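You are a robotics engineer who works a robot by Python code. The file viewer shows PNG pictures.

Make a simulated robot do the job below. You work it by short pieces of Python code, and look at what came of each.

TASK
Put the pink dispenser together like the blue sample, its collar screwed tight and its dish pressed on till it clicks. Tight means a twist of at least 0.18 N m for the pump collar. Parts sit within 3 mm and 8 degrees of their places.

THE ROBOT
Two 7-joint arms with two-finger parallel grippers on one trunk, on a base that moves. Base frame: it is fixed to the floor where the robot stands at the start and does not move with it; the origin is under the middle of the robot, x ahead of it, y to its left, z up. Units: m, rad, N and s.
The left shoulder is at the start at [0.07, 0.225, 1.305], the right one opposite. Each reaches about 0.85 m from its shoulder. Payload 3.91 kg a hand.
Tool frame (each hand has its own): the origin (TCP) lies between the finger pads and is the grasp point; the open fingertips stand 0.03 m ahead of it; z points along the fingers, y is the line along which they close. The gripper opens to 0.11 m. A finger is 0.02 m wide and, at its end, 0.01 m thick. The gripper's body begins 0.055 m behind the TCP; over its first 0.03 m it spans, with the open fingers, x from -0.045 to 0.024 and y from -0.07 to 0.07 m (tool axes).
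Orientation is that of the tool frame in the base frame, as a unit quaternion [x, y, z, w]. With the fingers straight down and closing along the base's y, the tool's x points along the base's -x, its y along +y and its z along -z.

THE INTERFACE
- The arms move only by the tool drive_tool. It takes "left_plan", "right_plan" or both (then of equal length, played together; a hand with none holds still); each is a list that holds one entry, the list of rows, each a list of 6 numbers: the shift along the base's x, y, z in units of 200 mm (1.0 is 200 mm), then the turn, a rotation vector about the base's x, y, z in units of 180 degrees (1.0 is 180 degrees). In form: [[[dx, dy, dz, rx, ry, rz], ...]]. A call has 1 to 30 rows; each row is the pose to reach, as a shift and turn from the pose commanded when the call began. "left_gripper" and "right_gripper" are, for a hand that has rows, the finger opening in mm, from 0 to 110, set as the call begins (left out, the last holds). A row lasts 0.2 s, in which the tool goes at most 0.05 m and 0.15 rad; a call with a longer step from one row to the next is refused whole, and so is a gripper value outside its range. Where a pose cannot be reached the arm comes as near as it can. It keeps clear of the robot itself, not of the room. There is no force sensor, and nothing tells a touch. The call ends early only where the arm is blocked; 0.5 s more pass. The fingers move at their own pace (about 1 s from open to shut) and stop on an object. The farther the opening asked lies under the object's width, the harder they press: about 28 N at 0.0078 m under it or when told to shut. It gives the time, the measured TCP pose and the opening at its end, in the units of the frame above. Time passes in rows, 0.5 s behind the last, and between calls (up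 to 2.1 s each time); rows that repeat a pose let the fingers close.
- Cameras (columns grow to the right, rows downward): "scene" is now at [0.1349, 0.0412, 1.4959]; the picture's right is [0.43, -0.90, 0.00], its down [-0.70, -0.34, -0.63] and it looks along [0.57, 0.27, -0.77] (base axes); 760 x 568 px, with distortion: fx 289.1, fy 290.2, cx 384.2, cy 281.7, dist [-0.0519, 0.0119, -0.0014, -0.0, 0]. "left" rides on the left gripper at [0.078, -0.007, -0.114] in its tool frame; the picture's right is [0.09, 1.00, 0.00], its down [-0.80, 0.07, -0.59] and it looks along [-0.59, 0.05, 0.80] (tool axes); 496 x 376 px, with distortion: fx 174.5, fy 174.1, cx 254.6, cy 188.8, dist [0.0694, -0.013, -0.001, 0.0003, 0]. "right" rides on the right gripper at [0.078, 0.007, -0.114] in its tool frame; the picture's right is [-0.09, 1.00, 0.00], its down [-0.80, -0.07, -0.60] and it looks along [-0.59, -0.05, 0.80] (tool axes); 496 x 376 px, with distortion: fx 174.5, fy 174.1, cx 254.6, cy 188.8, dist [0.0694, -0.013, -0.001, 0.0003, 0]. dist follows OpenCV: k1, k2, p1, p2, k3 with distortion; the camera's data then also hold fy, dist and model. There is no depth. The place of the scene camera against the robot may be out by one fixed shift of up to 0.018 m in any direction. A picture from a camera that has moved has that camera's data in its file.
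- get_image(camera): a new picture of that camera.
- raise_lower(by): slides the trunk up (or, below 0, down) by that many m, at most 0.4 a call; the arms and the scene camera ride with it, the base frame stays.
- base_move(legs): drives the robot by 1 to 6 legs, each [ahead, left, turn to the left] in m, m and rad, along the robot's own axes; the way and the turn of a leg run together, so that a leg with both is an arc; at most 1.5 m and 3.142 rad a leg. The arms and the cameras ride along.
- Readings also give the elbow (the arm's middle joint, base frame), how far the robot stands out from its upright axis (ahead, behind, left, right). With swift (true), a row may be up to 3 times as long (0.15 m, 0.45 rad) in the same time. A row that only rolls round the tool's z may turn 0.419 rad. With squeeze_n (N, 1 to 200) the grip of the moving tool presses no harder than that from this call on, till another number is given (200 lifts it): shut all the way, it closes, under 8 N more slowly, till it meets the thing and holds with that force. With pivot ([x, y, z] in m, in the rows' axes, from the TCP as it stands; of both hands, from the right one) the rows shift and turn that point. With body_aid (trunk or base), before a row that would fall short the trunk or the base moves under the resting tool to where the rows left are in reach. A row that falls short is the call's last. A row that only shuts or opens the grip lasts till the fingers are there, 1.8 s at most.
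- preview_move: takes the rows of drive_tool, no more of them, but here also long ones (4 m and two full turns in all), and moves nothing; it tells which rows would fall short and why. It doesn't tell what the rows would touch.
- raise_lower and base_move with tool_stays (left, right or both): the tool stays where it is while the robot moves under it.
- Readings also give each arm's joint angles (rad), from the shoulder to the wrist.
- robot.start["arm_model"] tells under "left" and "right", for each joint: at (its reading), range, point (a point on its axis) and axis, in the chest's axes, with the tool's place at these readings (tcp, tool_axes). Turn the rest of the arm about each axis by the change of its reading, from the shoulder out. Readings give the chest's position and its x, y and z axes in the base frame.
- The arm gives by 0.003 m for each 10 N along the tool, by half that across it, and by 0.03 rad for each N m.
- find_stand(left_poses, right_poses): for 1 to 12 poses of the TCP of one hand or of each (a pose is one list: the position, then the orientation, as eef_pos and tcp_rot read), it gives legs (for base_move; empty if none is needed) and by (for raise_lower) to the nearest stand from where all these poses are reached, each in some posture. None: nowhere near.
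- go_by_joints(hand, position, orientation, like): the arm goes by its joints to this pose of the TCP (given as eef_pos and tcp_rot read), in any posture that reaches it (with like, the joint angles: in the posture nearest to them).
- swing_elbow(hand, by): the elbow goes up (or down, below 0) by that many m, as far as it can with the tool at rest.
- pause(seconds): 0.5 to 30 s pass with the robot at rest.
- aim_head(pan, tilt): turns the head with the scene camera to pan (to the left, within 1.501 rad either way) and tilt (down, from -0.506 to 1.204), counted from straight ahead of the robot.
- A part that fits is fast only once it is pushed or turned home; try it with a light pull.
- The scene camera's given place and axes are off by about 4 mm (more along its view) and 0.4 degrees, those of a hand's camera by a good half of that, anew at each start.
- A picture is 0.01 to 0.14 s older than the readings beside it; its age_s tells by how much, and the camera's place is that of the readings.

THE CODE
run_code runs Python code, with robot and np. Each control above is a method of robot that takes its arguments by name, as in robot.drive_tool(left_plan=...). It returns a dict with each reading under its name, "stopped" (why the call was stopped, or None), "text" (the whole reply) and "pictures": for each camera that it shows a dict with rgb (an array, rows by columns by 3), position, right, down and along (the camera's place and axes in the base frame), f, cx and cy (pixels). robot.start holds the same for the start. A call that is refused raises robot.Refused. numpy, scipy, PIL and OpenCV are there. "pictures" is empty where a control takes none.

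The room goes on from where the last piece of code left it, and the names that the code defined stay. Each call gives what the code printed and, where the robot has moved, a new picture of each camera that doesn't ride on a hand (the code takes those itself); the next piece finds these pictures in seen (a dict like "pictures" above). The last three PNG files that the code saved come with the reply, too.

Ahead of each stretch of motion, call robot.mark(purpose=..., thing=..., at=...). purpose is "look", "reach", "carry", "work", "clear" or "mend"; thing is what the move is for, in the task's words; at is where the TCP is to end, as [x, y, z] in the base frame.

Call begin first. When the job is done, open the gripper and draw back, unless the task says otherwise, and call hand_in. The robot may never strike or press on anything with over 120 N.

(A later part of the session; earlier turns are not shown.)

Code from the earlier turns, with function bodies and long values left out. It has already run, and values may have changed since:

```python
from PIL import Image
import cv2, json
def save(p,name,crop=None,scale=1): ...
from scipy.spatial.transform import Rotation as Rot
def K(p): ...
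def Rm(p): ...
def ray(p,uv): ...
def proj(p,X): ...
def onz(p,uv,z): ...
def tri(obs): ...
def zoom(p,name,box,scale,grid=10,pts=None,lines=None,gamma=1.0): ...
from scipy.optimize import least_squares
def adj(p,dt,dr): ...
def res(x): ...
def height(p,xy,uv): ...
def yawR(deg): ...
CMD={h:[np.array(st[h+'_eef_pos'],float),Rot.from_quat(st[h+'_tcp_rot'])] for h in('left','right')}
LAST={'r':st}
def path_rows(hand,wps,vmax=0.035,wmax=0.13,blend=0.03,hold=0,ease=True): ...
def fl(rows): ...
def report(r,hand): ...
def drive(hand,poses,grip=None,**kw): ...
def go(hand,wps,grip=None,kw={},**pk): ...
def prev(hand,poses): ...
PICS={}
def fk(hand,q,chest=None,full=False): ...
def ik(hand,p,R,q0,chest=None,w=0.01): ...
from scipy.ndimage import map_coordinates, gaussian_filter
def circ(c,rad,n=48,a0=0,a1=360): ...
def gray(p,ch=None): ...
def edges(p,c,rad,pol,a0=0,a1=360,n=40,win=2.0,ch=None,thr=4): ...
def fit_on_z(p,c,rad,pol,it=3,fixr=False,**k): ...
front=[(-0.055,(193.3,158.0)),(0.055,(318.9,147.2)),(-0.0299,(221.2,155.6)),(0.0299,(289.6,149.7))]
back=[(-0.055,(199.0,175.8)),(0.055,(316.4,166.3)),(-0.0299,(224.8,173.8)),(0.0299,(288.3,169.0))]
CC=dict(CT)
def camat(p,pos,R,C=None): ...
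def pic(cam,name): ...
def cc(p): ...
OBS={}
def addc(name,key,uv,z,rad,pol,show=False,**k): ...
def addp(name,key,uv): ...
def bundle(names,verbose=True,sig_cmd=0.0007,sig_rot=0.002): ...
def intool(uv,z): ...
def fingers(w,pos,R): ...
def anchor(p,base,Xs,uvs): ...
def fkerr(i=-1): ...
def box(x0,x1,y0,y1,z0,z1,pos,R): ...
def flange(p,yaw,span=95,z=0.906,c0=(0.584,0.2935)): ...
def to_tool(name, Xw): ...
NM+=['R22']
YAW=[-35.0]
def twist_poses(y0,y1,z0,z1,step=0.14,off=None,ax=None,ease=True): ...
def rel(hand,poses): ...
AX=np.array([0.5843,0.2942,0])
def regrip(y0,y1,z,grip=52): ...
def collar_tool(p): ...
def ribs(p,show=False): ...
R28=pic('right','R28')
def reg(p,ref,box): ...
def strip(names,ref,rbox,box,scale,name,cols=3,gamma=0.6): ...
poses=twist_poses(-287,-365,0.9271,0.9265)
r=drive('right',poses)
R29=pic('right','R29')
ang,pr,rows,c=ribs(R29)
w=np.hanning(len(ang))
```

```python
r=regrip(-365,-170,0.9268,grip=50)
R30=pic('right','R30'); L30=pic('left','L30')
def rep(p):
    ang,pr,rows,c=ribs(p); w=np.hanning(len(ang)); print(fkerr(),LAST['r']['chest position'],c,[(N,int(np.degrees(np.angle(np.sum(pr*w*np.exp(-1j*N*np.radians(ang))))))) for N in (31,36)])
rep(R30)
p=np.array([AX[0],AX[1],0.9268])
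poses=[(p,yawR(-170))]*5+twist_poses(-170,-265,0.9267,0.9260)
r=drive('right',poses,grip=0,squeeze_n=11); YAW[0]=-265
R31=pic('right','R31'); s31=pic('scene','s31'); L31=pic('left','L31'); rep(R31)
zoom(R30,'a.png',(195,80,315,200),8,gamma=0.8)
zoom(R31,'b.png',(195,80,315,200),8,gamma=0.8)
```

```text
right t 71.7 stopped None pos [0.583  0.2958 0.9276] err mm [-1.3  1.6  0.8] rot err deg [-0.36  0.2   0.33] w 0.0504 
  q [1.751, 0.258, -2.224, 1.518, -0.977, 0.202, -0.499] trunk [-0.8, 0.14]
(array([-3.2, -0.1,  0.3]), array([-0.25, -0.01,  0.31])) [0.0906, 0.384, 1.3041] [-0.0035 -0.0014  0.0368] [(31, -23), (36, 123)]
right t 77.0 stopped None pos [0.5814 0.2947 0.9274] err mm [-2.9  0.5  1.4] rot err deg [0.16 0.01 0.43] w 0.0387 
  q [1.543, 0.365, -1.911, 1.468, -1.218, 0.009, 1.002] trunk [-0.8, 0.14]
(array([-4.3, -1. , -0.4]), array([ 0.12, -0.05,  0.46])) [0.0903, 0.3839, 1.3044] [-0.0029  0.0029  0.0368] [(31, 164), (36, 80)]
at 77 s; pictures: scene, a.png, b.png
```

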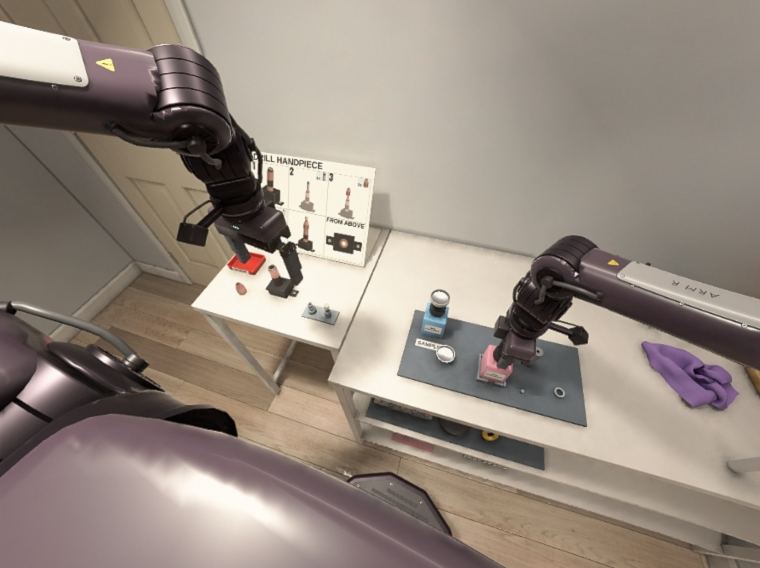

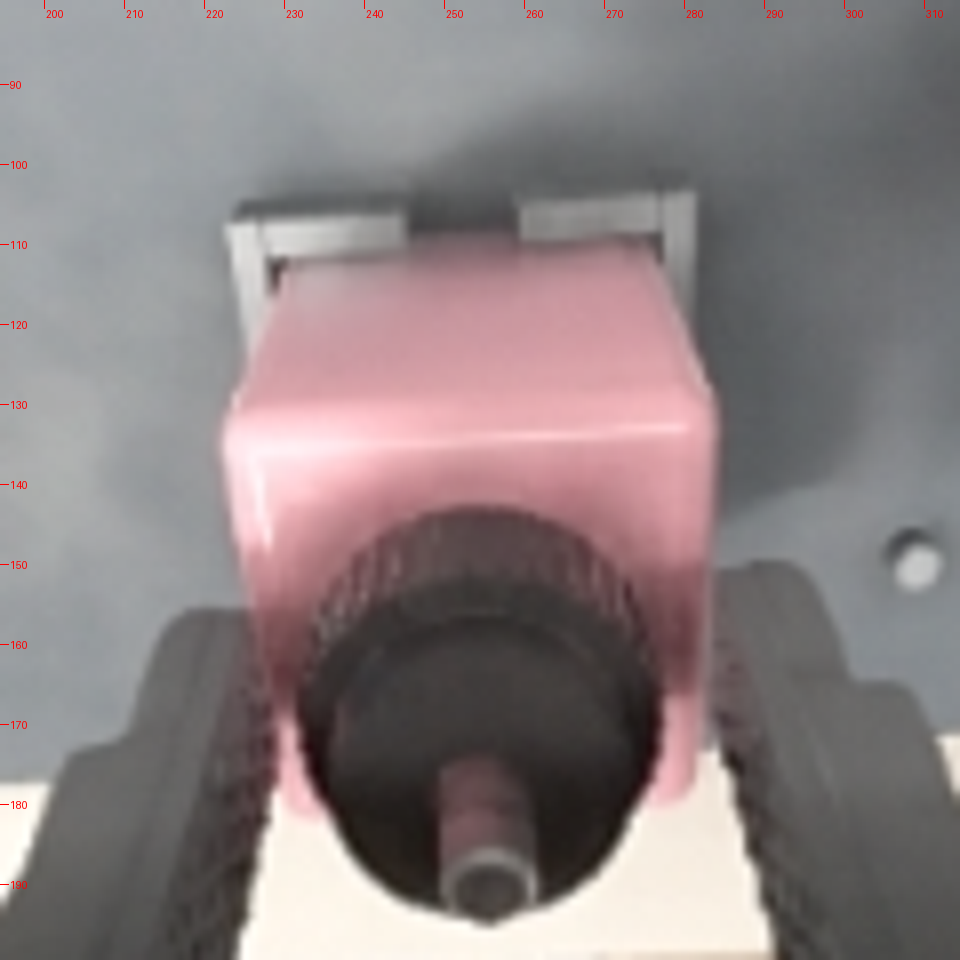

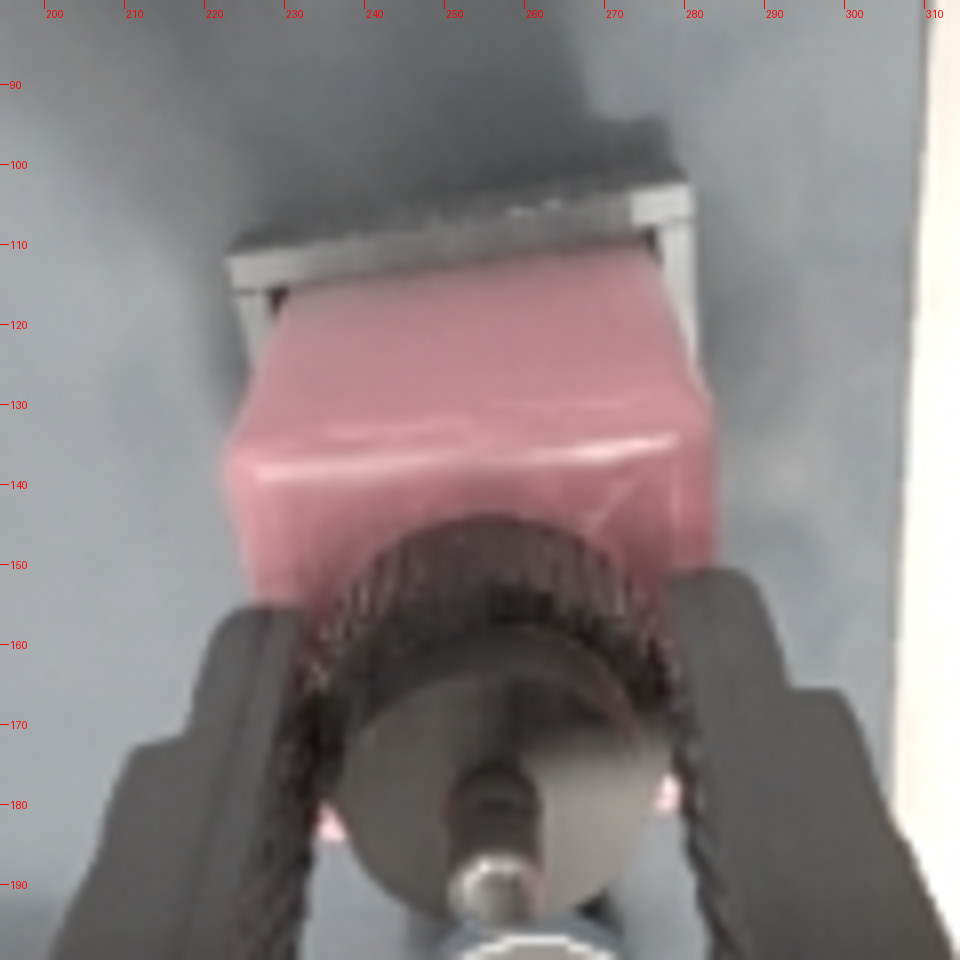

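```python
off=np.array([-0.0018,0.0,0]); ax=CMD['right'][0]+CMD['right'][1].apply(off)
poses=[(CMD['right'][0].copy(),CMD['right'][1])]*2+twist_poses(-265,-290,0.9262,0.9262,step=0.09,off=off,ax=ax)
r=drive('right',poses,grip=0,squeeze_n=16); YAW[0]=-290
R32=pic('right','R32'); s32=pic('scene','s32'); L32=pic('left','L32'); rep(R32)
zoom(R32,'b.png',(195,80,315,215),8,gamma=0.8)
zoom(L32,'c.png',(0,115,100,185),12,gamma=0.7)
```

```text
right t 79.0 stopped None pos [0.5817 0.2949 0.9252] err mm [-1.8  0.6 -1. ] rot err deg [-0.23  0.12  0.62] w 0.0378 
  q [1.487, 0.377, -1.829, 1.452, -1.276, -0.045, 1.408] trunk [-0.8, 0.14]
(array([-4. , -0.8, -1.1]), array([-0.07, -0.02,  0.45])) [0.0888, 0.3842, 1.3065] [ 0.0008 -0.0003  0.0368] [(31, 10), (36, -16)]
at 79 s; pictures: scene, b.png, c.png
```

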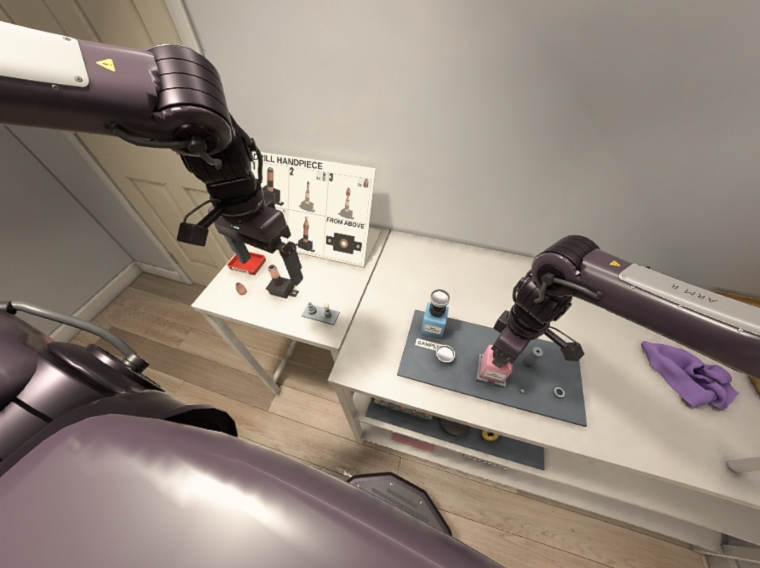

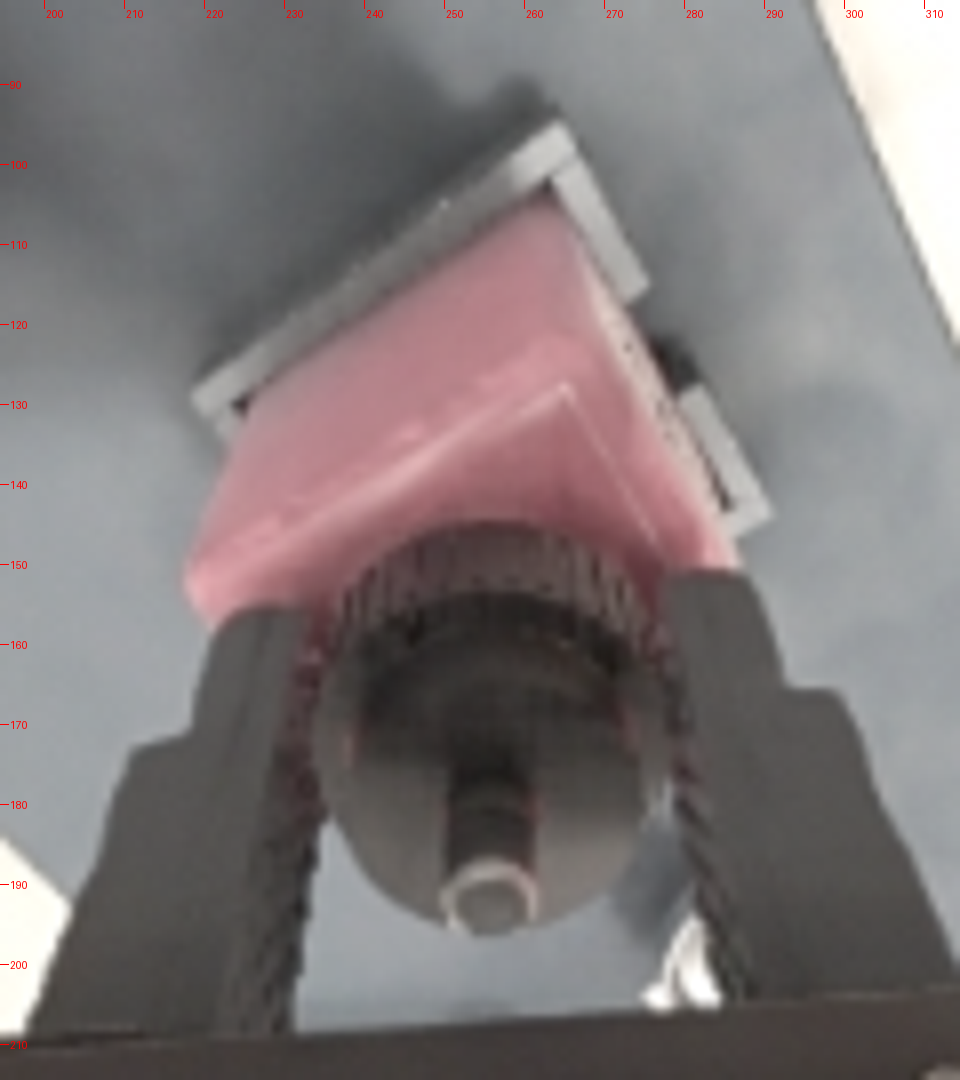

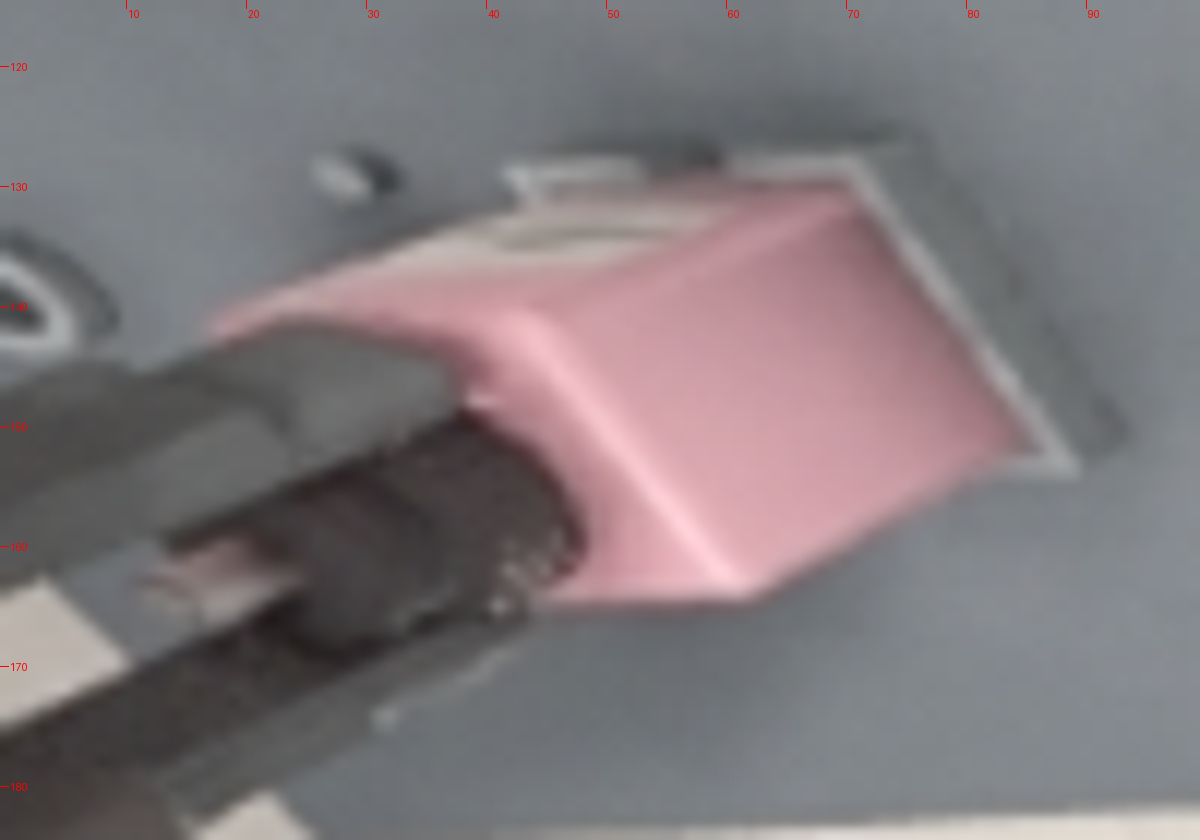

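```python
robot.mark(purpose='clear',thing='pump collar',at=[0.584,0.294,0.985])
r=drive('right',[(CMD['right'][0].copy(),CMD['right'][1])],grip=64)
print(fkerr())
R33=pic('right','R33'); L33=pic('left','L33')
zoom(R33,'a.png',(195,80,315,215),8,gamma=0.8)
for yd in (-300,-321,-340):
    Yd=yawR(yd); print(yd)
    prev('right',[(np.array(p),R_) for p,R_ in [((0.584,0.294,0.985),yawR(-290)),((0.574,0.39,0.98),Yd),((0.5727,0.4104,0.89),Yd),((0.5727,0.4104,0.845),Yd),((0.5727,0.4104,0.99),Yd),((0.584,0.294,1.0),Yd),((0.584,0.294,0.95),Yd)]])
```

```text
right t 80.0 stopped None pos [0.5828 0.2959 0.9263] err mm [-0.7  1.6  0.1] rot err deg [ 0.04 -0.25 -0.11] w 0.0637 
  q [1.487, 0.38, -1.826, 1.461, -1.272, -0.052, 1.421] trunk [-0.8, 0.14]
(array([-4.2,  0.8, -0.2]), array([ 0.18, -0.43,  0.  ]))
-300
every row is in reach
-321
every row is in reach
-340
every row is in reach
at 80 s; pictures: scene, a.png
```

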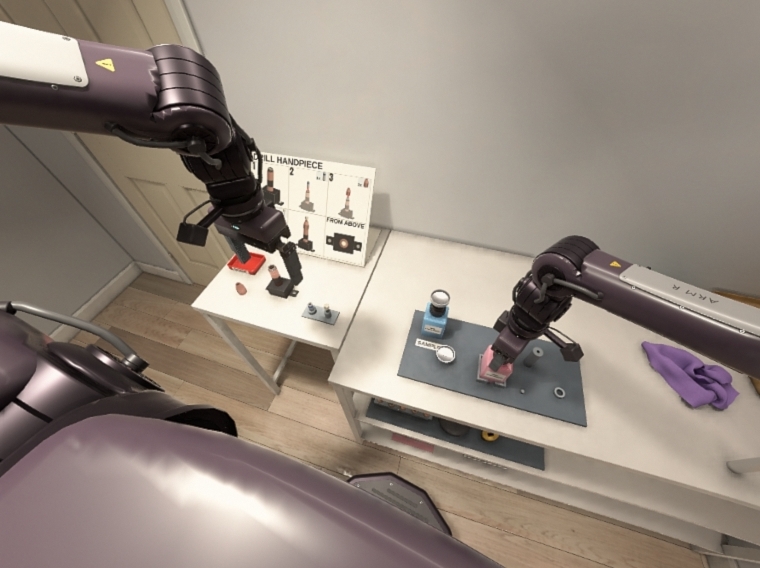

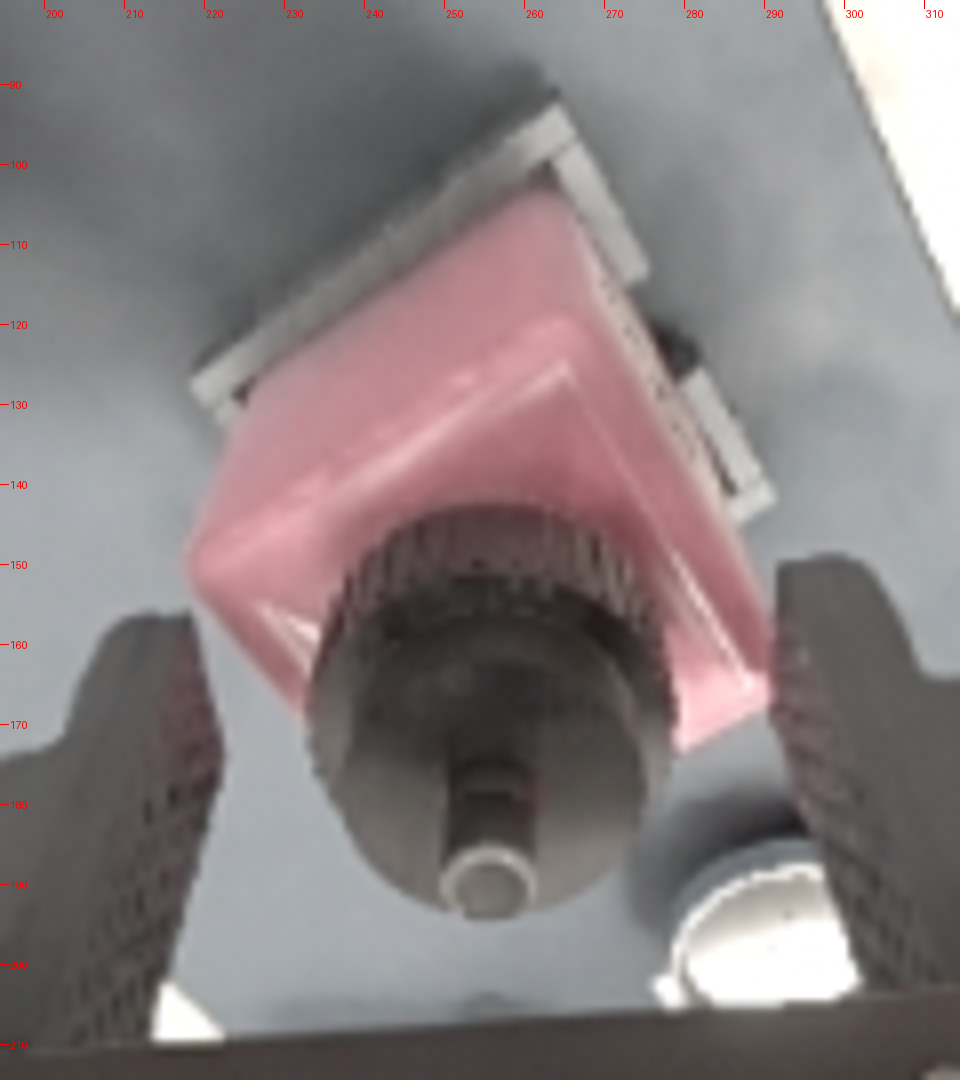

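```python
robot.mark(purpose='reach',thing='dish',at=[0.5727,0.4104,0.846])
Yd=yawR(-322); p=CMD['right'][0].copy()
r=go('right',[((p[0],p[1],0.985),yawR(-292)),((0.573,0.400,0.975),Yd),((0.5727,0.4104,0.925),Yd),((0.5727,0.4104,0.876),Yd)],vmax=0.027,blend=0.028,hold=1); YAW[0]=-322
R34=pic('right','R34'); s34=pic('scene','s34'); L34=pic('left','L34')
save(R34,'a.png',(100,40,420,230),4)
zoom(R34,'b.png',(215,115,295,195),12,gamma=1.0)
zoom(L34,'c.png',(0,105,180,215),7,gamma=0.7)
```

```text
right t 83.1 stopped None pos [0.5717 0.4117 0.8755] err mm [-1.   1.3 -0.5] rot err deg [-0.11 -0.04  0.07] w 0.0637 
  q [1.48, -0.035, -2.046, 1.176, -1.098, 0.086, 2.15] trunk [-0.8, 0.14]
at 83 s; pictures: scene, a.png, b.png, c.png
```

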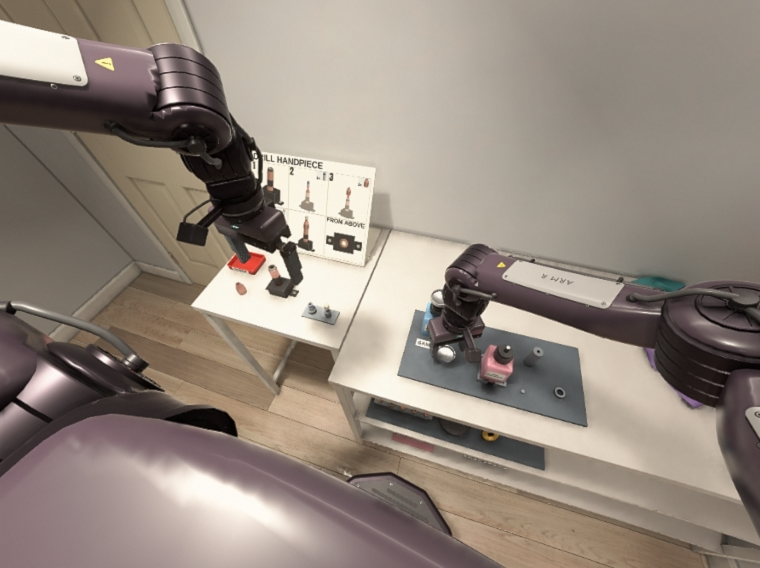

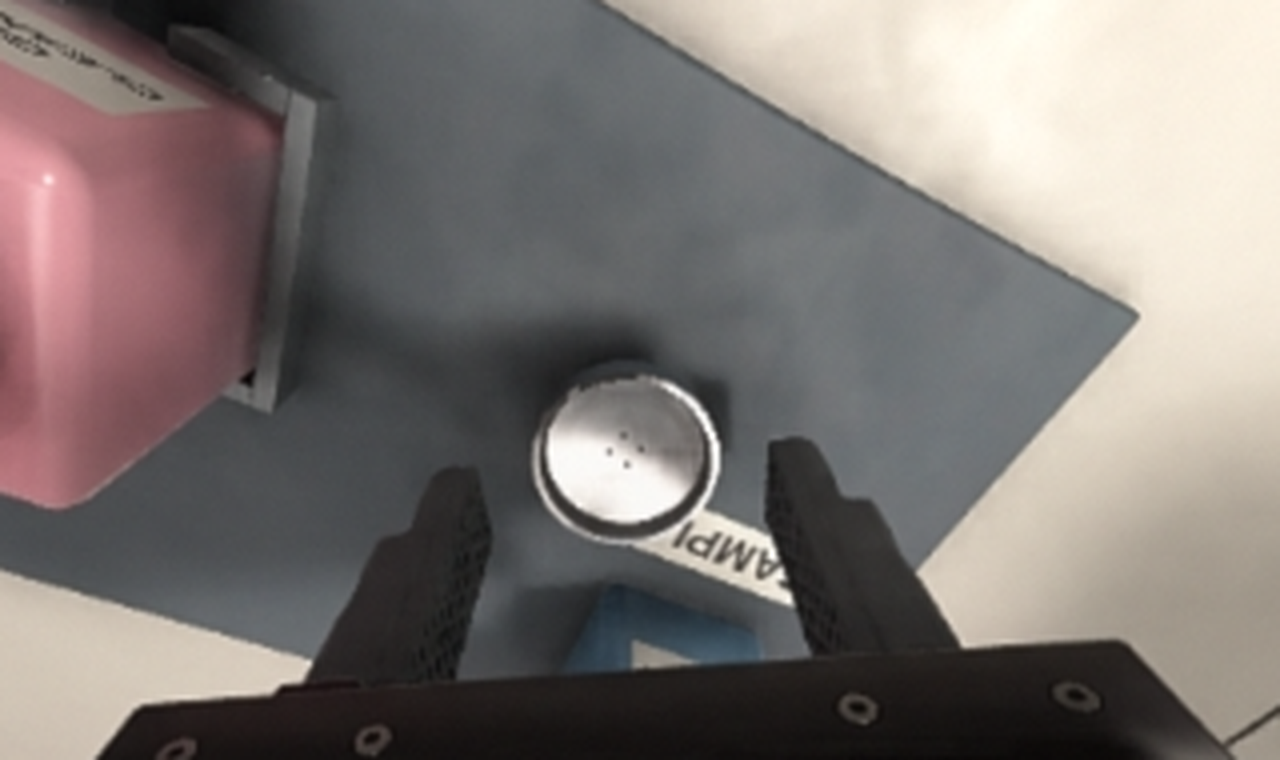

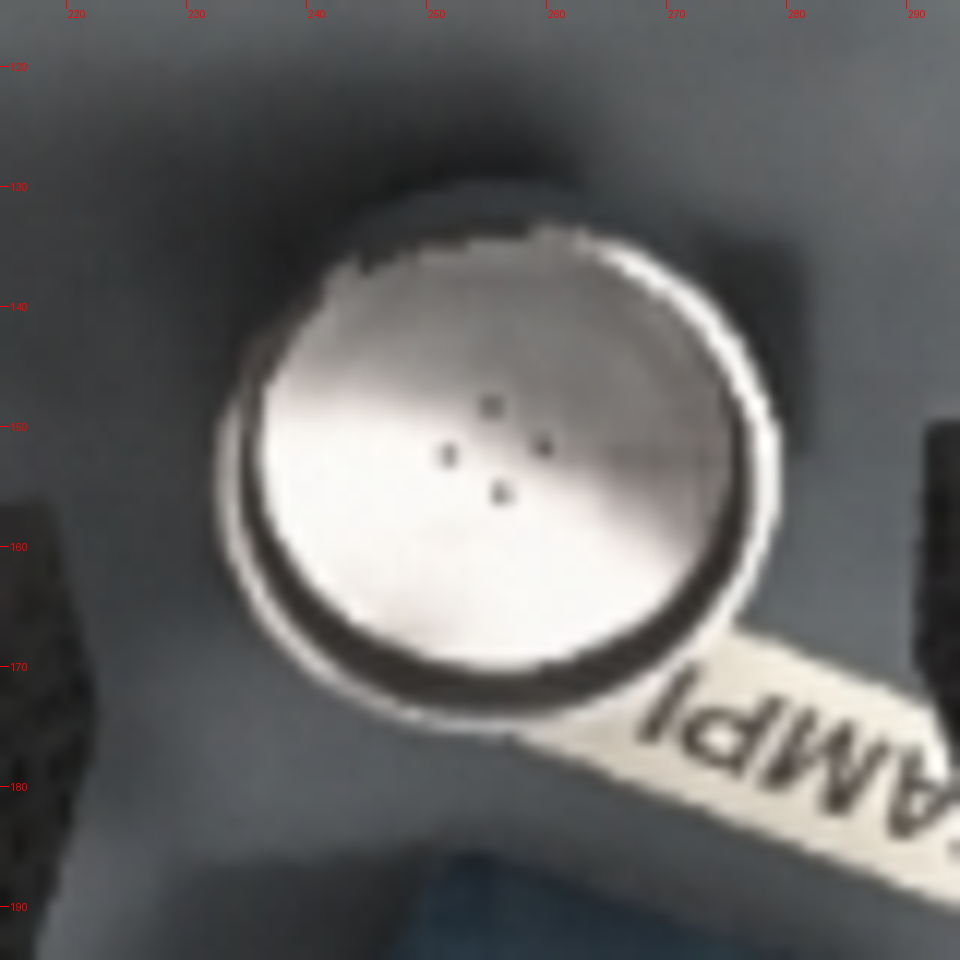

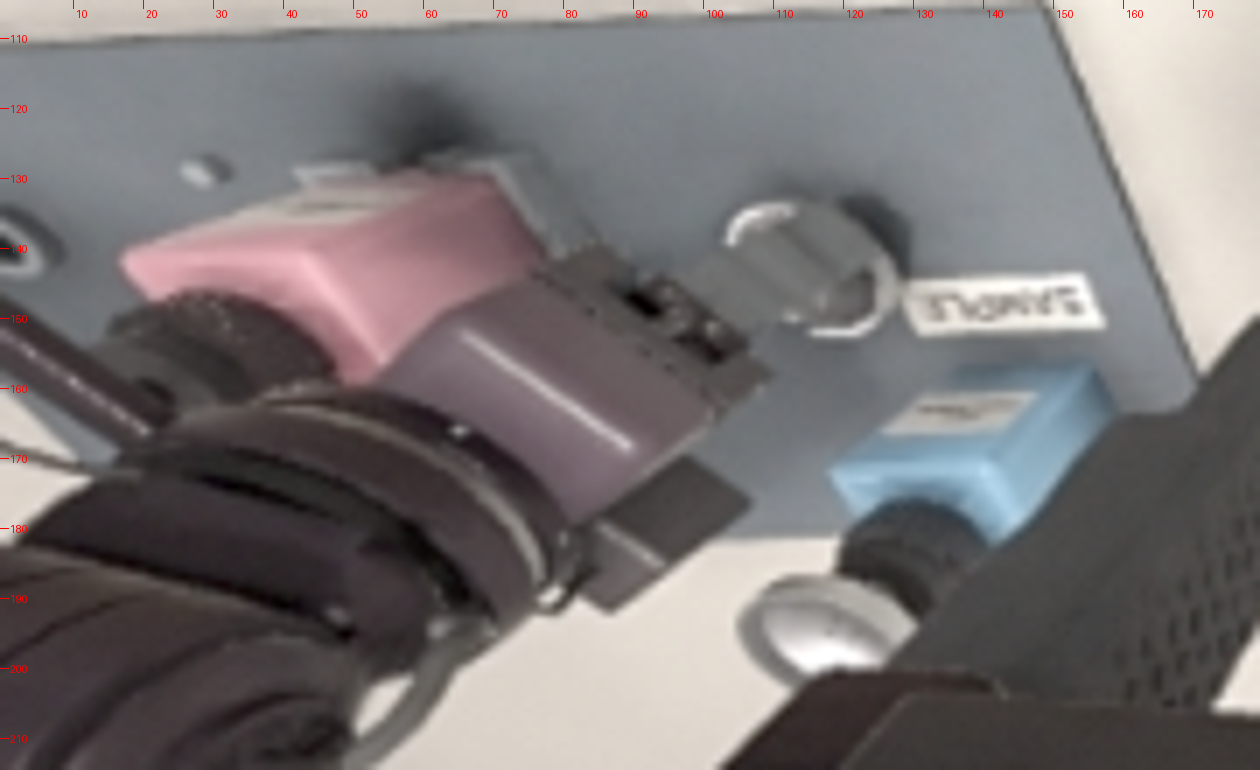

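```python
E=addc('R34','dish',(255.9,154.3),0.8268,0.0235,-1,a0=-60,a1=70,win=1.5)
p=cc(R34); T=CMD['right'][0]
Ea=np.vstack([edges(p,onz(p,(255.9,154.3),0.8268),0.0238,-1,a0=a,a1=b,win=1.5,n=25) for a,b in((-65,50),(95,195))])
Q=np.array([onz(p,e,0.8268)[:2] for e in Ea]); o=least_squares(lambda x:np.linalg.norm(Q-x[:2],axis=1)-x[2],[.573,.41,.0235],loss='soft_l1',f_scale=0.0003); print(o.x,np.std(o.fun))
addp('R34','dish',proj(p,[*o.x[:2],0.8268])); addp('R34','mat_fl',(384.7,118.6))
NM+=['R34']; X,CAM=bundle(NM,verbose=False,sig_cmd=0.0012)
print(X['dish'],to_tool('R34',X['dish']),(CAM['R34']['position']-p['position'])*1e3)
for z in (0.8268-0.005,0.8268-0.007): print('holes',onz(p,(255.8,151.9),z))
zoom(R34,'b.png',(215,115,295,195),12,pts=Ea)
```

```text
R34 dish [256.31 155.98] r 23.63 sd 0.37 38
[0.5751 0.4125 0.0235] 0.00012296520013474482
[0.5727 0.4106 0.8277] [-0.0016  0.0003  0.0461] [-0.9991 -0.9156 -2.1655]
holes [0.5733 0.4111 0.8218]
holes [0.5741 0.4116 0.8198]
at 83 s; pictures: b.png
```

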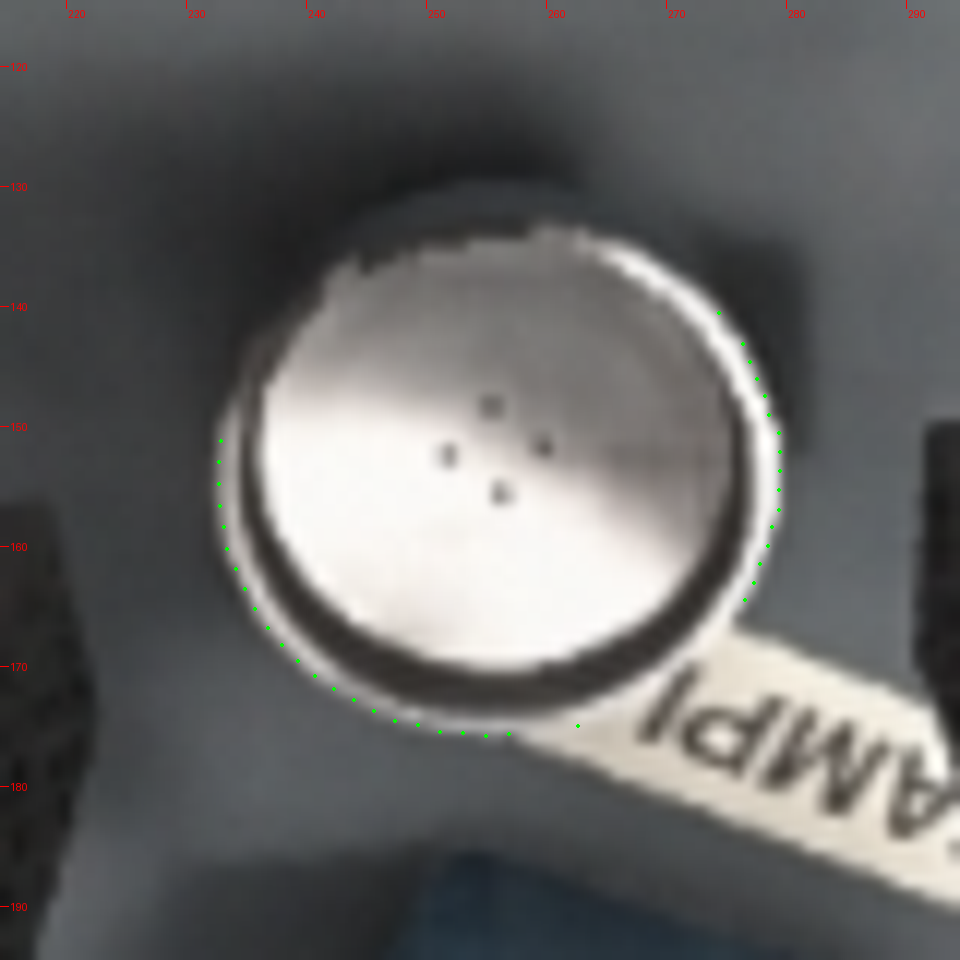

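```python
def corner(name,key,uv):
    g=gray(PICS[name]).astype(np.float32); addp(name,key,uv)
for n,d in {'R23':dict(nest_fl=(252.9,89.8),nest_bl=(292.7,130.0),nest_fr=(218.9,135.0)),
 'R24':dict(nest_bl=(220.2,116.6),nest_br=(274.6,95.9)),
 'R25':dict(nest_fr=(220.2,112.8),nest_fl=(276.5,94.5)),
 'R26':dict(nest_fl=(247.7,90.2),nest_bl=(293.6,125.8),nest_fr=(219.6,139.6)),
 'R27':dict(nest_bl=(217.3,128.0),nest_br=(262.0,91.2),nest_fr=(291.5,140.1)),
 'R28':dict(nest_br=(218.5,125.5),nest_fr=(267.0,92.2),nest_fl=(291.0,143.2)),
 'R29':dict(nest_fr=(219.6,116.0),nest_fl=(275.5,94.3),nest_bl=(287.7,149.3)),
 'R30':dict(nest_bl=(222.6,107.6),nest_br=(281.4,103.2)),
 'R33':dict(nest_br=(218.0,127.4),nest_fr=(264.0,92.2),nest_fl=(291.6,141.6))}.items():
    for k,uv in d.items(): addp(n,k,uv)
addc('R30','peg',(309.2,150.4),0.8113,0.004,-1,win=1.5); addc('R26','peg',(209.4,161.4),0.8113,0.004,-1,win=1.5,a0=100,a1=330); addc('R23','peg',(205.5,155.7),0.8113,0.004,-1,win=1.5)
addp('R34','nest_fl',(179.8,64.5)); addp('R34','nest_bl',(167.2,142.3))
def bundle2(names,verbose=True,sig_cmd=0.001,sig_rot=0.002):
    keys=[k for k in OBS if sum(n in names for n in OBS[k])>=2]
    X0=np.array([X[k] if k in X else tri([(cc(PICS[n]) if 'cmd' in PICS[n] else PICS[n],uv) for n,uv in OBS[k].items() if n in names])[0] for k in keys])
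    N=len(names); fing=[([0.0093,y,0.0295],uv) for y,uv in front]+[([-0.0093,y,0.0295],uv) for y,uv in back]
    def pose(n):
        p=PICS[n]
        if 'tcp' in p: # mean of command and reading (reading has a fixed bias)
            return 0.5*p['cmd'][0]+0.5*(p['tcp']-np.array([-0.0009,0.0021,0.0])), Rot.concatenate([p['cmd'][1],p['R']]).mean(weights=[0.3,0.7])
    PO={n:pose(n) for n in names if 'cmd' in PICS[n]}
    def cams(x):
        C=adj(CC0,x[-6:-3],x[-3:]); return C,{n:adj(camat(PICS[n],*PO[n],C) if n in PO else PICS[n],x[6*i:6*i+3],x[6*i+3:6*i+6]) for i,n in enumerate(names)}
    def res(x):
        C0,C=cams(x); Xs=x[6*N:-6].reshape(-1,3); r=[]
        for n in names:
            ks=[j for j,k in enumerate(keys) if n in OBS[k]]
            if ks: r+=list(((np.atleast_2d(proj(C[n],Xs[ks]))-np.array([OBS[keys[j]][n] for j in ks]))/0.3).ravel())
        for i,n in enumerate(names):
            a,b=(sig_cmd,sig_rot) if n in PO else ((0.008,0.006) if n[0]=='s' else (0.005,0.005))
            r+=list(x[6*i:6*i+3]/a)+list(x[6*i+3:6*i+6]/b)
        zs=[Xs[j,2] for j,k in enumerate(keys) if k.startswith('mat_')]; r+=[(z-np.mean(zs))/0.0005 for z in zs]
        zs=[Xs[j,2] for j,k in enumerate(keys) if k.startswith('nest_')]; r+=[(z-np.mean(zs))/0.0005 for z in zs]
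        r+=list(((proj(C0,[f[0] for f in fing])-np.array([f[1] for f in fing]))/1.0).ravel())+list(x[-6:-3]/0.002)+list(x[-3:]/0.004)
        return np.array(r)
    o=least_squares(res,np.r_[np.zeros(6*N),X0.ravel(),np.zeros(6)],loss='soft_l1',f_scale=2.0,max_nfev=15)
    sd=np.sqrt(np.diag(np.linalg.inv(o.jac.T@o.jac))); Xn=dict(zip(keys,o.x[6*N:-6].reshape(-1,3)))
    print('cost',o.cost,len(o.fun),'calib',o.x[-6:]*1e3,sd[-6:]*1e3)
    if verbose:
        for i,n in enumerate(names): print(n,np.round(o.x[6*i:6*i+3]*1e3,1),np.round(o.x[6*i+3:6*i+6]*1e3,1))
        for j,k in enumerate(keys): print(k,Xn[k],np.round(sd[6*N+3*j:6*N+3*j+3]*1e3,1))
    C0,C=cams(o.x); return Xn,C,C0
CC0=dict(CC)
NM+=['R23','R24','R25','R26','R27','R28','R29','R30','R33']
X,CAM,CCn=bundle2(NM)
```

```text
R30 peg [309.28 150.45] r 3.66 sd 0.17 40
R26 peg [209.65 161.41] r 3.82 sd 0.09 40
R23 peg [205.55 155.74] r 3.69 sd 0.19 40
cost 56.768002439094374 474 calib [ 1.1076  0.1752 -1.3269 -1.1275 -0.8871  3.3079] [0.5277 0.4731 0.7035 1.9866 2.2015 2.0235]
R0 [ 3.3 -2.3  1.3] [ 0.6 -0.  -1.6]
L0 [ 2.1 -1.3  0.5] [-1.3  1.3  0.5]
s0 [  2.9 -12.1  -1.5] [ 5.8  1.4 -1.2]
R1 [ 1.4 -3.   2.6] [ 1.8 -1.9 -3.2]
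L1 [-0.5 -3.8  3.4] [6.6 0.1 5.6]
s1 [ 7.3 -9.4 -3.4] [ 3.5  4.5 -2.7]
R2 [ 0.9  1.3 -0.2] [ 0.6 -1.3 -1.1]
R3 [-0.2  0.4 -0.3] [ 0.  -0.4 -0.7]
R4 [0.  0.4 0.2] [-0.8  0.2 -1.1]
R6 [ 0.3  0.2 -0.1] [ 0.9 -0.5  1. ]
R10 [-1.1  0.4 -0.5] [ 0.9  0.7 -0.4]
R11 [-0.2 -0.4  1.2] [-0.7  0.5 -0.4]
R18 [-0.3 -0.6  0.3] [-0.5  0.2  0.3]
R14 [-0.1  0.4 -0.1] [-0.   0.2  0. ]
R17 [ 0.5 -0.3  0.1] [ 0.1 -0.4  0.1]
R21 [-0.1  0.1  0.2] [ 0.  -0.  -0.4]
R22 [ 0.4  0.  -0.2] [-0.  -0.3  0.5]
R34 [ 0.1  0.  -1. ] [-0.9  0.   3.1]
R23 [-0.6  0.2  0.4] [0.1 0.3 0.5]
R24 [ 0.   0.7 -0.2] [ 0.5 -0.1 -0. ]
R25 [ 0.5 -0.1 -0. ] [ 0.1 -0.4 -0.6]
R26 [-0.5 -0.2  0.2] [-0.6  0.4  0. ]
R27 [ 0.2 -0.1 -0.2] [-0.  -0.3  0.1]
R28 [ 0.2 -0.7 -0.1] [-0.5  0.1 -0.4]
R29 [-0.3  0.3 -0.2] [ 0.5  0.2 -0.2]
R30 [ 0.6 -0.6 -0.4] [-0.7 -0.5 -0.5]
R33 [-0.6 -0.6  0.7] [-0.2  0.3 -0.2]
mouth [0.5834 0.2945 0.9068] [0.4 0.4 1. ]
ptop [0.6463 0.2126 0.9122] [0.5 0.6 1.2]
peg [0.5647 0.2161 0.8135] [0.4 0.4 1. ]
stem [0.5966 0.1346 0.847 ] [0.5 0.7 1.2]
mat_fl [0.4823 0.502  0.8045] [0.6 0.7 1.1]
mat_fr [0.5466 0.0671 0.8047] [0.6 0.9 1.2]
mat_br [0.7434 0.0965 0.8047] [0.9 0.9 1.2]
collar [0.5462 0.4847 0.8361] [0.6 0.7 1.1]
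dish [0.5726 0.4108 0.8296] [0.5 0.5 1.2]
mat_bl [0.6796 0.5312 0.8047] [1.1 0.9 1.2]
stand [0.646  0.2126 0.871 ] [0.6 0.5 1.1]
sdish [0.6382 0.4641 0.953 ] [0.9 0.8 1.2]
ptop2 [0.584  0.2943 0.9174] [0.5 0.6 1.7]
ring [0.5968 0.1347 0.8139] [0.5 0.7 1.3]
nest_fl [0.5453 0.3229 0.8212] [0.3 0.3 1. ]
nest_bl [0.6117 0.3326 0.8218] [0.4 0.3 1. ]
nest_fr [0.5551 0.2562 0.8214] [0.3 0.4 1. ]
nest_br [0.6217 0.2666 0.8215] [0.4 0.4 1.1]
at 83 s; pictures: none, as the robot has not moved
```

```python
CC=CCn
print(to_tool('R34',X['dish']), [ (n,np.round(to_tool(n,X['mouth'])*1e3,1)) for n in ('R23','R24','R25','R27','R28','R29','R33')])
dt=to_tool('R34',X['dish'])
dg=CMD['right'][0]+Yd.apply([dt[0],dt[1],dt[2]-0.0195]); print(dg)
r=go('right',[((dg[0],dg[1],0.864),Yd),(dg,Yd)],vmax=0.012,grip=60)
R35=pic('right','R35'); L35=pic('left','L35')
def holes(p,guess):
    g=gray(p); out=[]
    d=gaussian_filter(g,1.6)-gaussian_filter(g,0.6)
    u0,v0=int(round(guess[0])),int(round(guess[1])); sub=d[v0-9:v0+10,u0-9:u0+10].copy()
    for i in range(4):
        v,u=np.unravel_index(sub.argmax(),sub.shape); V,U=v+v0-9,u+u0-9
        w=np.clip(d[V-1:V+2,U-1:U+2],0,None); yy,xx=np.mgrid[-1:2,-1:2]
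        out.append((U+(w*xx).sum()/w.sum(),V+(w*yy).sum()/w.sum())); sub[max(0,v-2):v+3,max(0,u-2):u+3]=-99
    return np.array(out)
def rim(p,z,arcs=((70,290),)):
    q=dict(CC); q['rgb']=p['rgb']; c=np.array([0,0,z])
    for it in range(4):
        E=np.vstack([edges(q,c,0.0233,-1,a0=a,a1=b,win=2 if it<2 else 1.2,n=40) for a,b in arcs]); Q=np.array([onz(q,e,z)[:2] for e in E])
        o=least_squares(lambda x:np.linalg.norm(Q-x[:2],axis=1)-x[2],[c[0],c[1],.0233],loss='cauchy',f_scale=0.0003); c[:2]=o.x[:2]
    return c,o.x[2],E
c,rr,E=rim(R35,0.0195); print('rim',c,rr)
H=holes(R35,proj(CC,c+[0,0,0.008])); print(H,H.mean(0))
zoom(R35,'a.png',(210,130,300,205),12,pts=np.r_[E,H])
```

```text
[-0.0004  0.0006  0.045 ] [('R23', array([-0.2, -0.2, 25.5])), ('R24', array([-1.3,  0.4, 22.5])), ('R25', array([ 1.1,  0.3, 21.8])), ('R27', array([-0.7, -0.1, 20.8])), ('R28', array([-1.1,  0.9, 20.9])), ('R29', array([ 0.7,  0.6, 19.6])), ('R33', array([-1.1,  0. , 20.1]))]
[0.5727 0.4111 0.8505]
right t 84.8 stopped None pos [0.5745 0.412  0.8484] err mm [ 1.8  0.9 -2.1] rot err deg [-0.25  0.03 -0.08] w 0.0654 
  q [1.424, -0.063, -2.072, 1.101, -1.066, 0.077, 2.119] trunk [-0.8, 0.14]
rim [-0.0004  0.0006  0.0195] 0.023129222718274722
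[[251.8862 164.1285]
 [255.7642 159.5457]
 [257.0395 167.0986]
 [260.8029 163.2957]] [256.3732 163.5171]
at 85 s; pictures: scene, a.png
```

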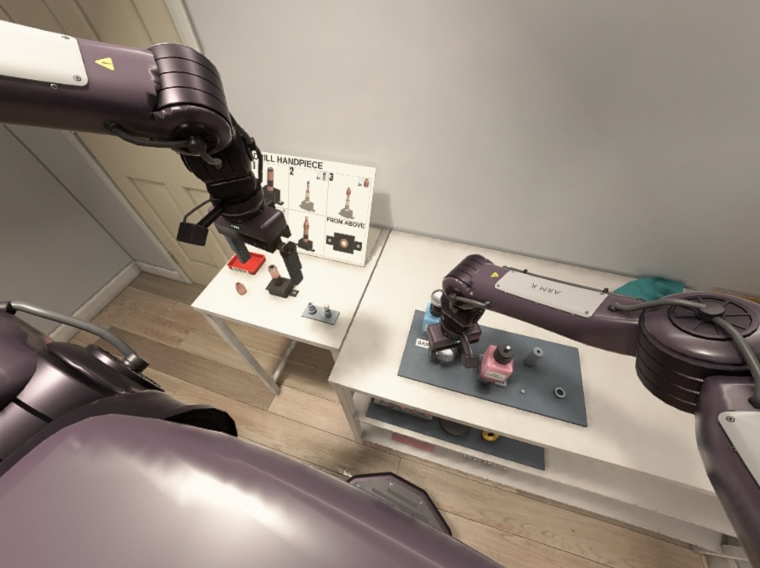

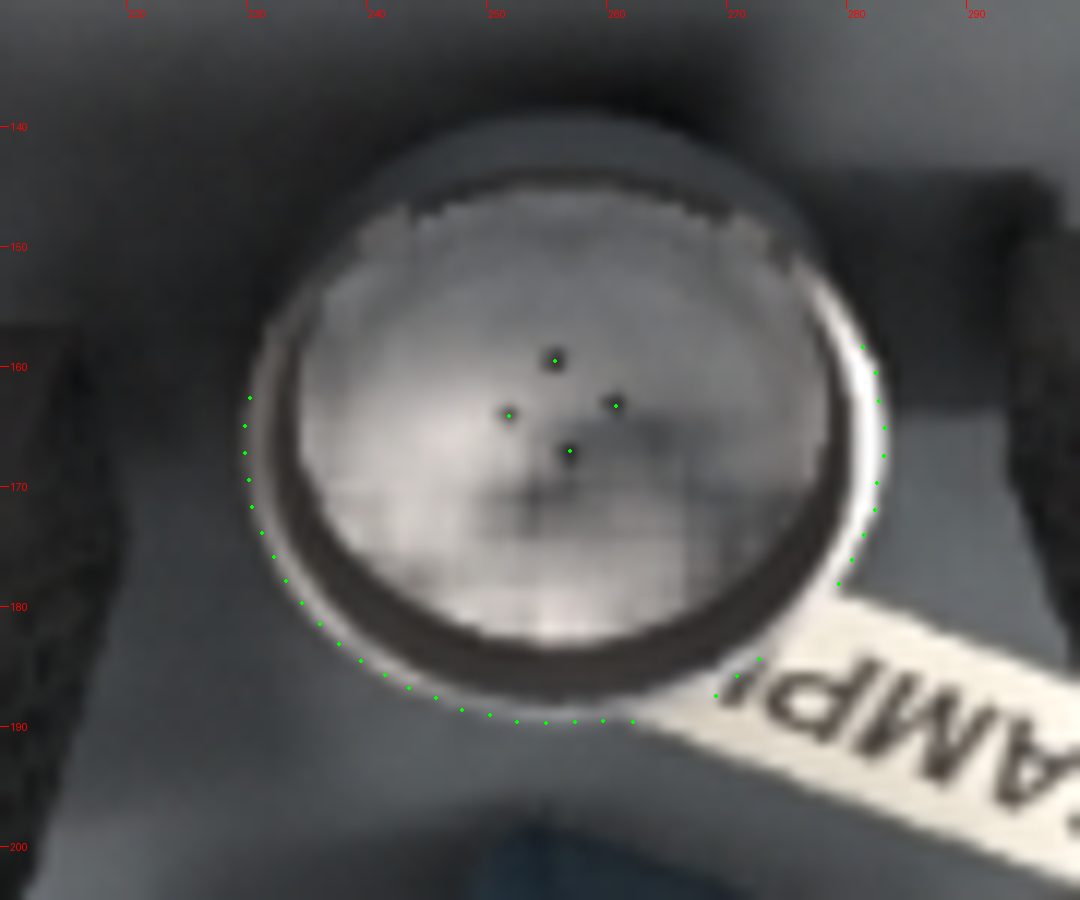

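```python
dg2=dg+Yd.apply([-0.0003,0.0005,0])
r=drive('right',[(dg2,Yd)]*6,grip=0,squeeze_n=28)
R36=pic('right','R36')
c,rr,E=rim(R36,0.0195,arcs=((120,240),)); print('rim',c,rr); H=holes(R36,(256,163.5)); print(H.mean(0),intool(H.mean(0),0.0265))
zoom(R36,'a.png',(210,130,300,205),12,pts=np.r_[E,H])
assert 0.040<r['right_width']<0.048
robot.mark(purpose='carry',thing='dish',at=[0.5835,0.2945,0.973])
r=go('right',[((dg2[0],dg2[1],0.935),Yd),((0.574,0.385,1.005),Yd),((0.5838,0.2935,1.022),Yd),((0.5838,0.2935,1.005),Yd)],vmax=0.028,blend=0.03,hold=1)
R37=pic('right','R37'); s37=pic('scene','s37'); L37=pic('left','L37')
zoom(R37,'b.png',(195,75,315,200),8,gamma=0.9)
zoom(L37,'c.png',(0,130,60,190),16,gamma=0.7)
```

```text
right t 86.3 stopped None pos [0.5725 0.4128 0.8506] err mm [-0.1  1.1  0.1] rot err deg [-0.18 -0.18 -0.08] w 0.0444 
  q [1.424, -0.065, -2.07, 1.105, -1.068, 0.073, 2.121] trunk [-0.8, 0.14]
rim [-0.0007 -0.0001  0.0195] 0.022621514696130208
[255.6385 163.32  ] [0.0011 0.     0.0265]
right t 89.4 stopped None pos [0.583  0.2923 1.0068] err mm [-0.8 -1.2  1.8] rot err deg [-0.18 -0.18 -0.08] w 0.0444 
  q [1.813, 0.37, -2.012, 1.606, -1.213, 0.208, 2.119] trunk [-0.8, 0.14]
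at 89 s; pictures: scene, a.png, b.png, c.png
```

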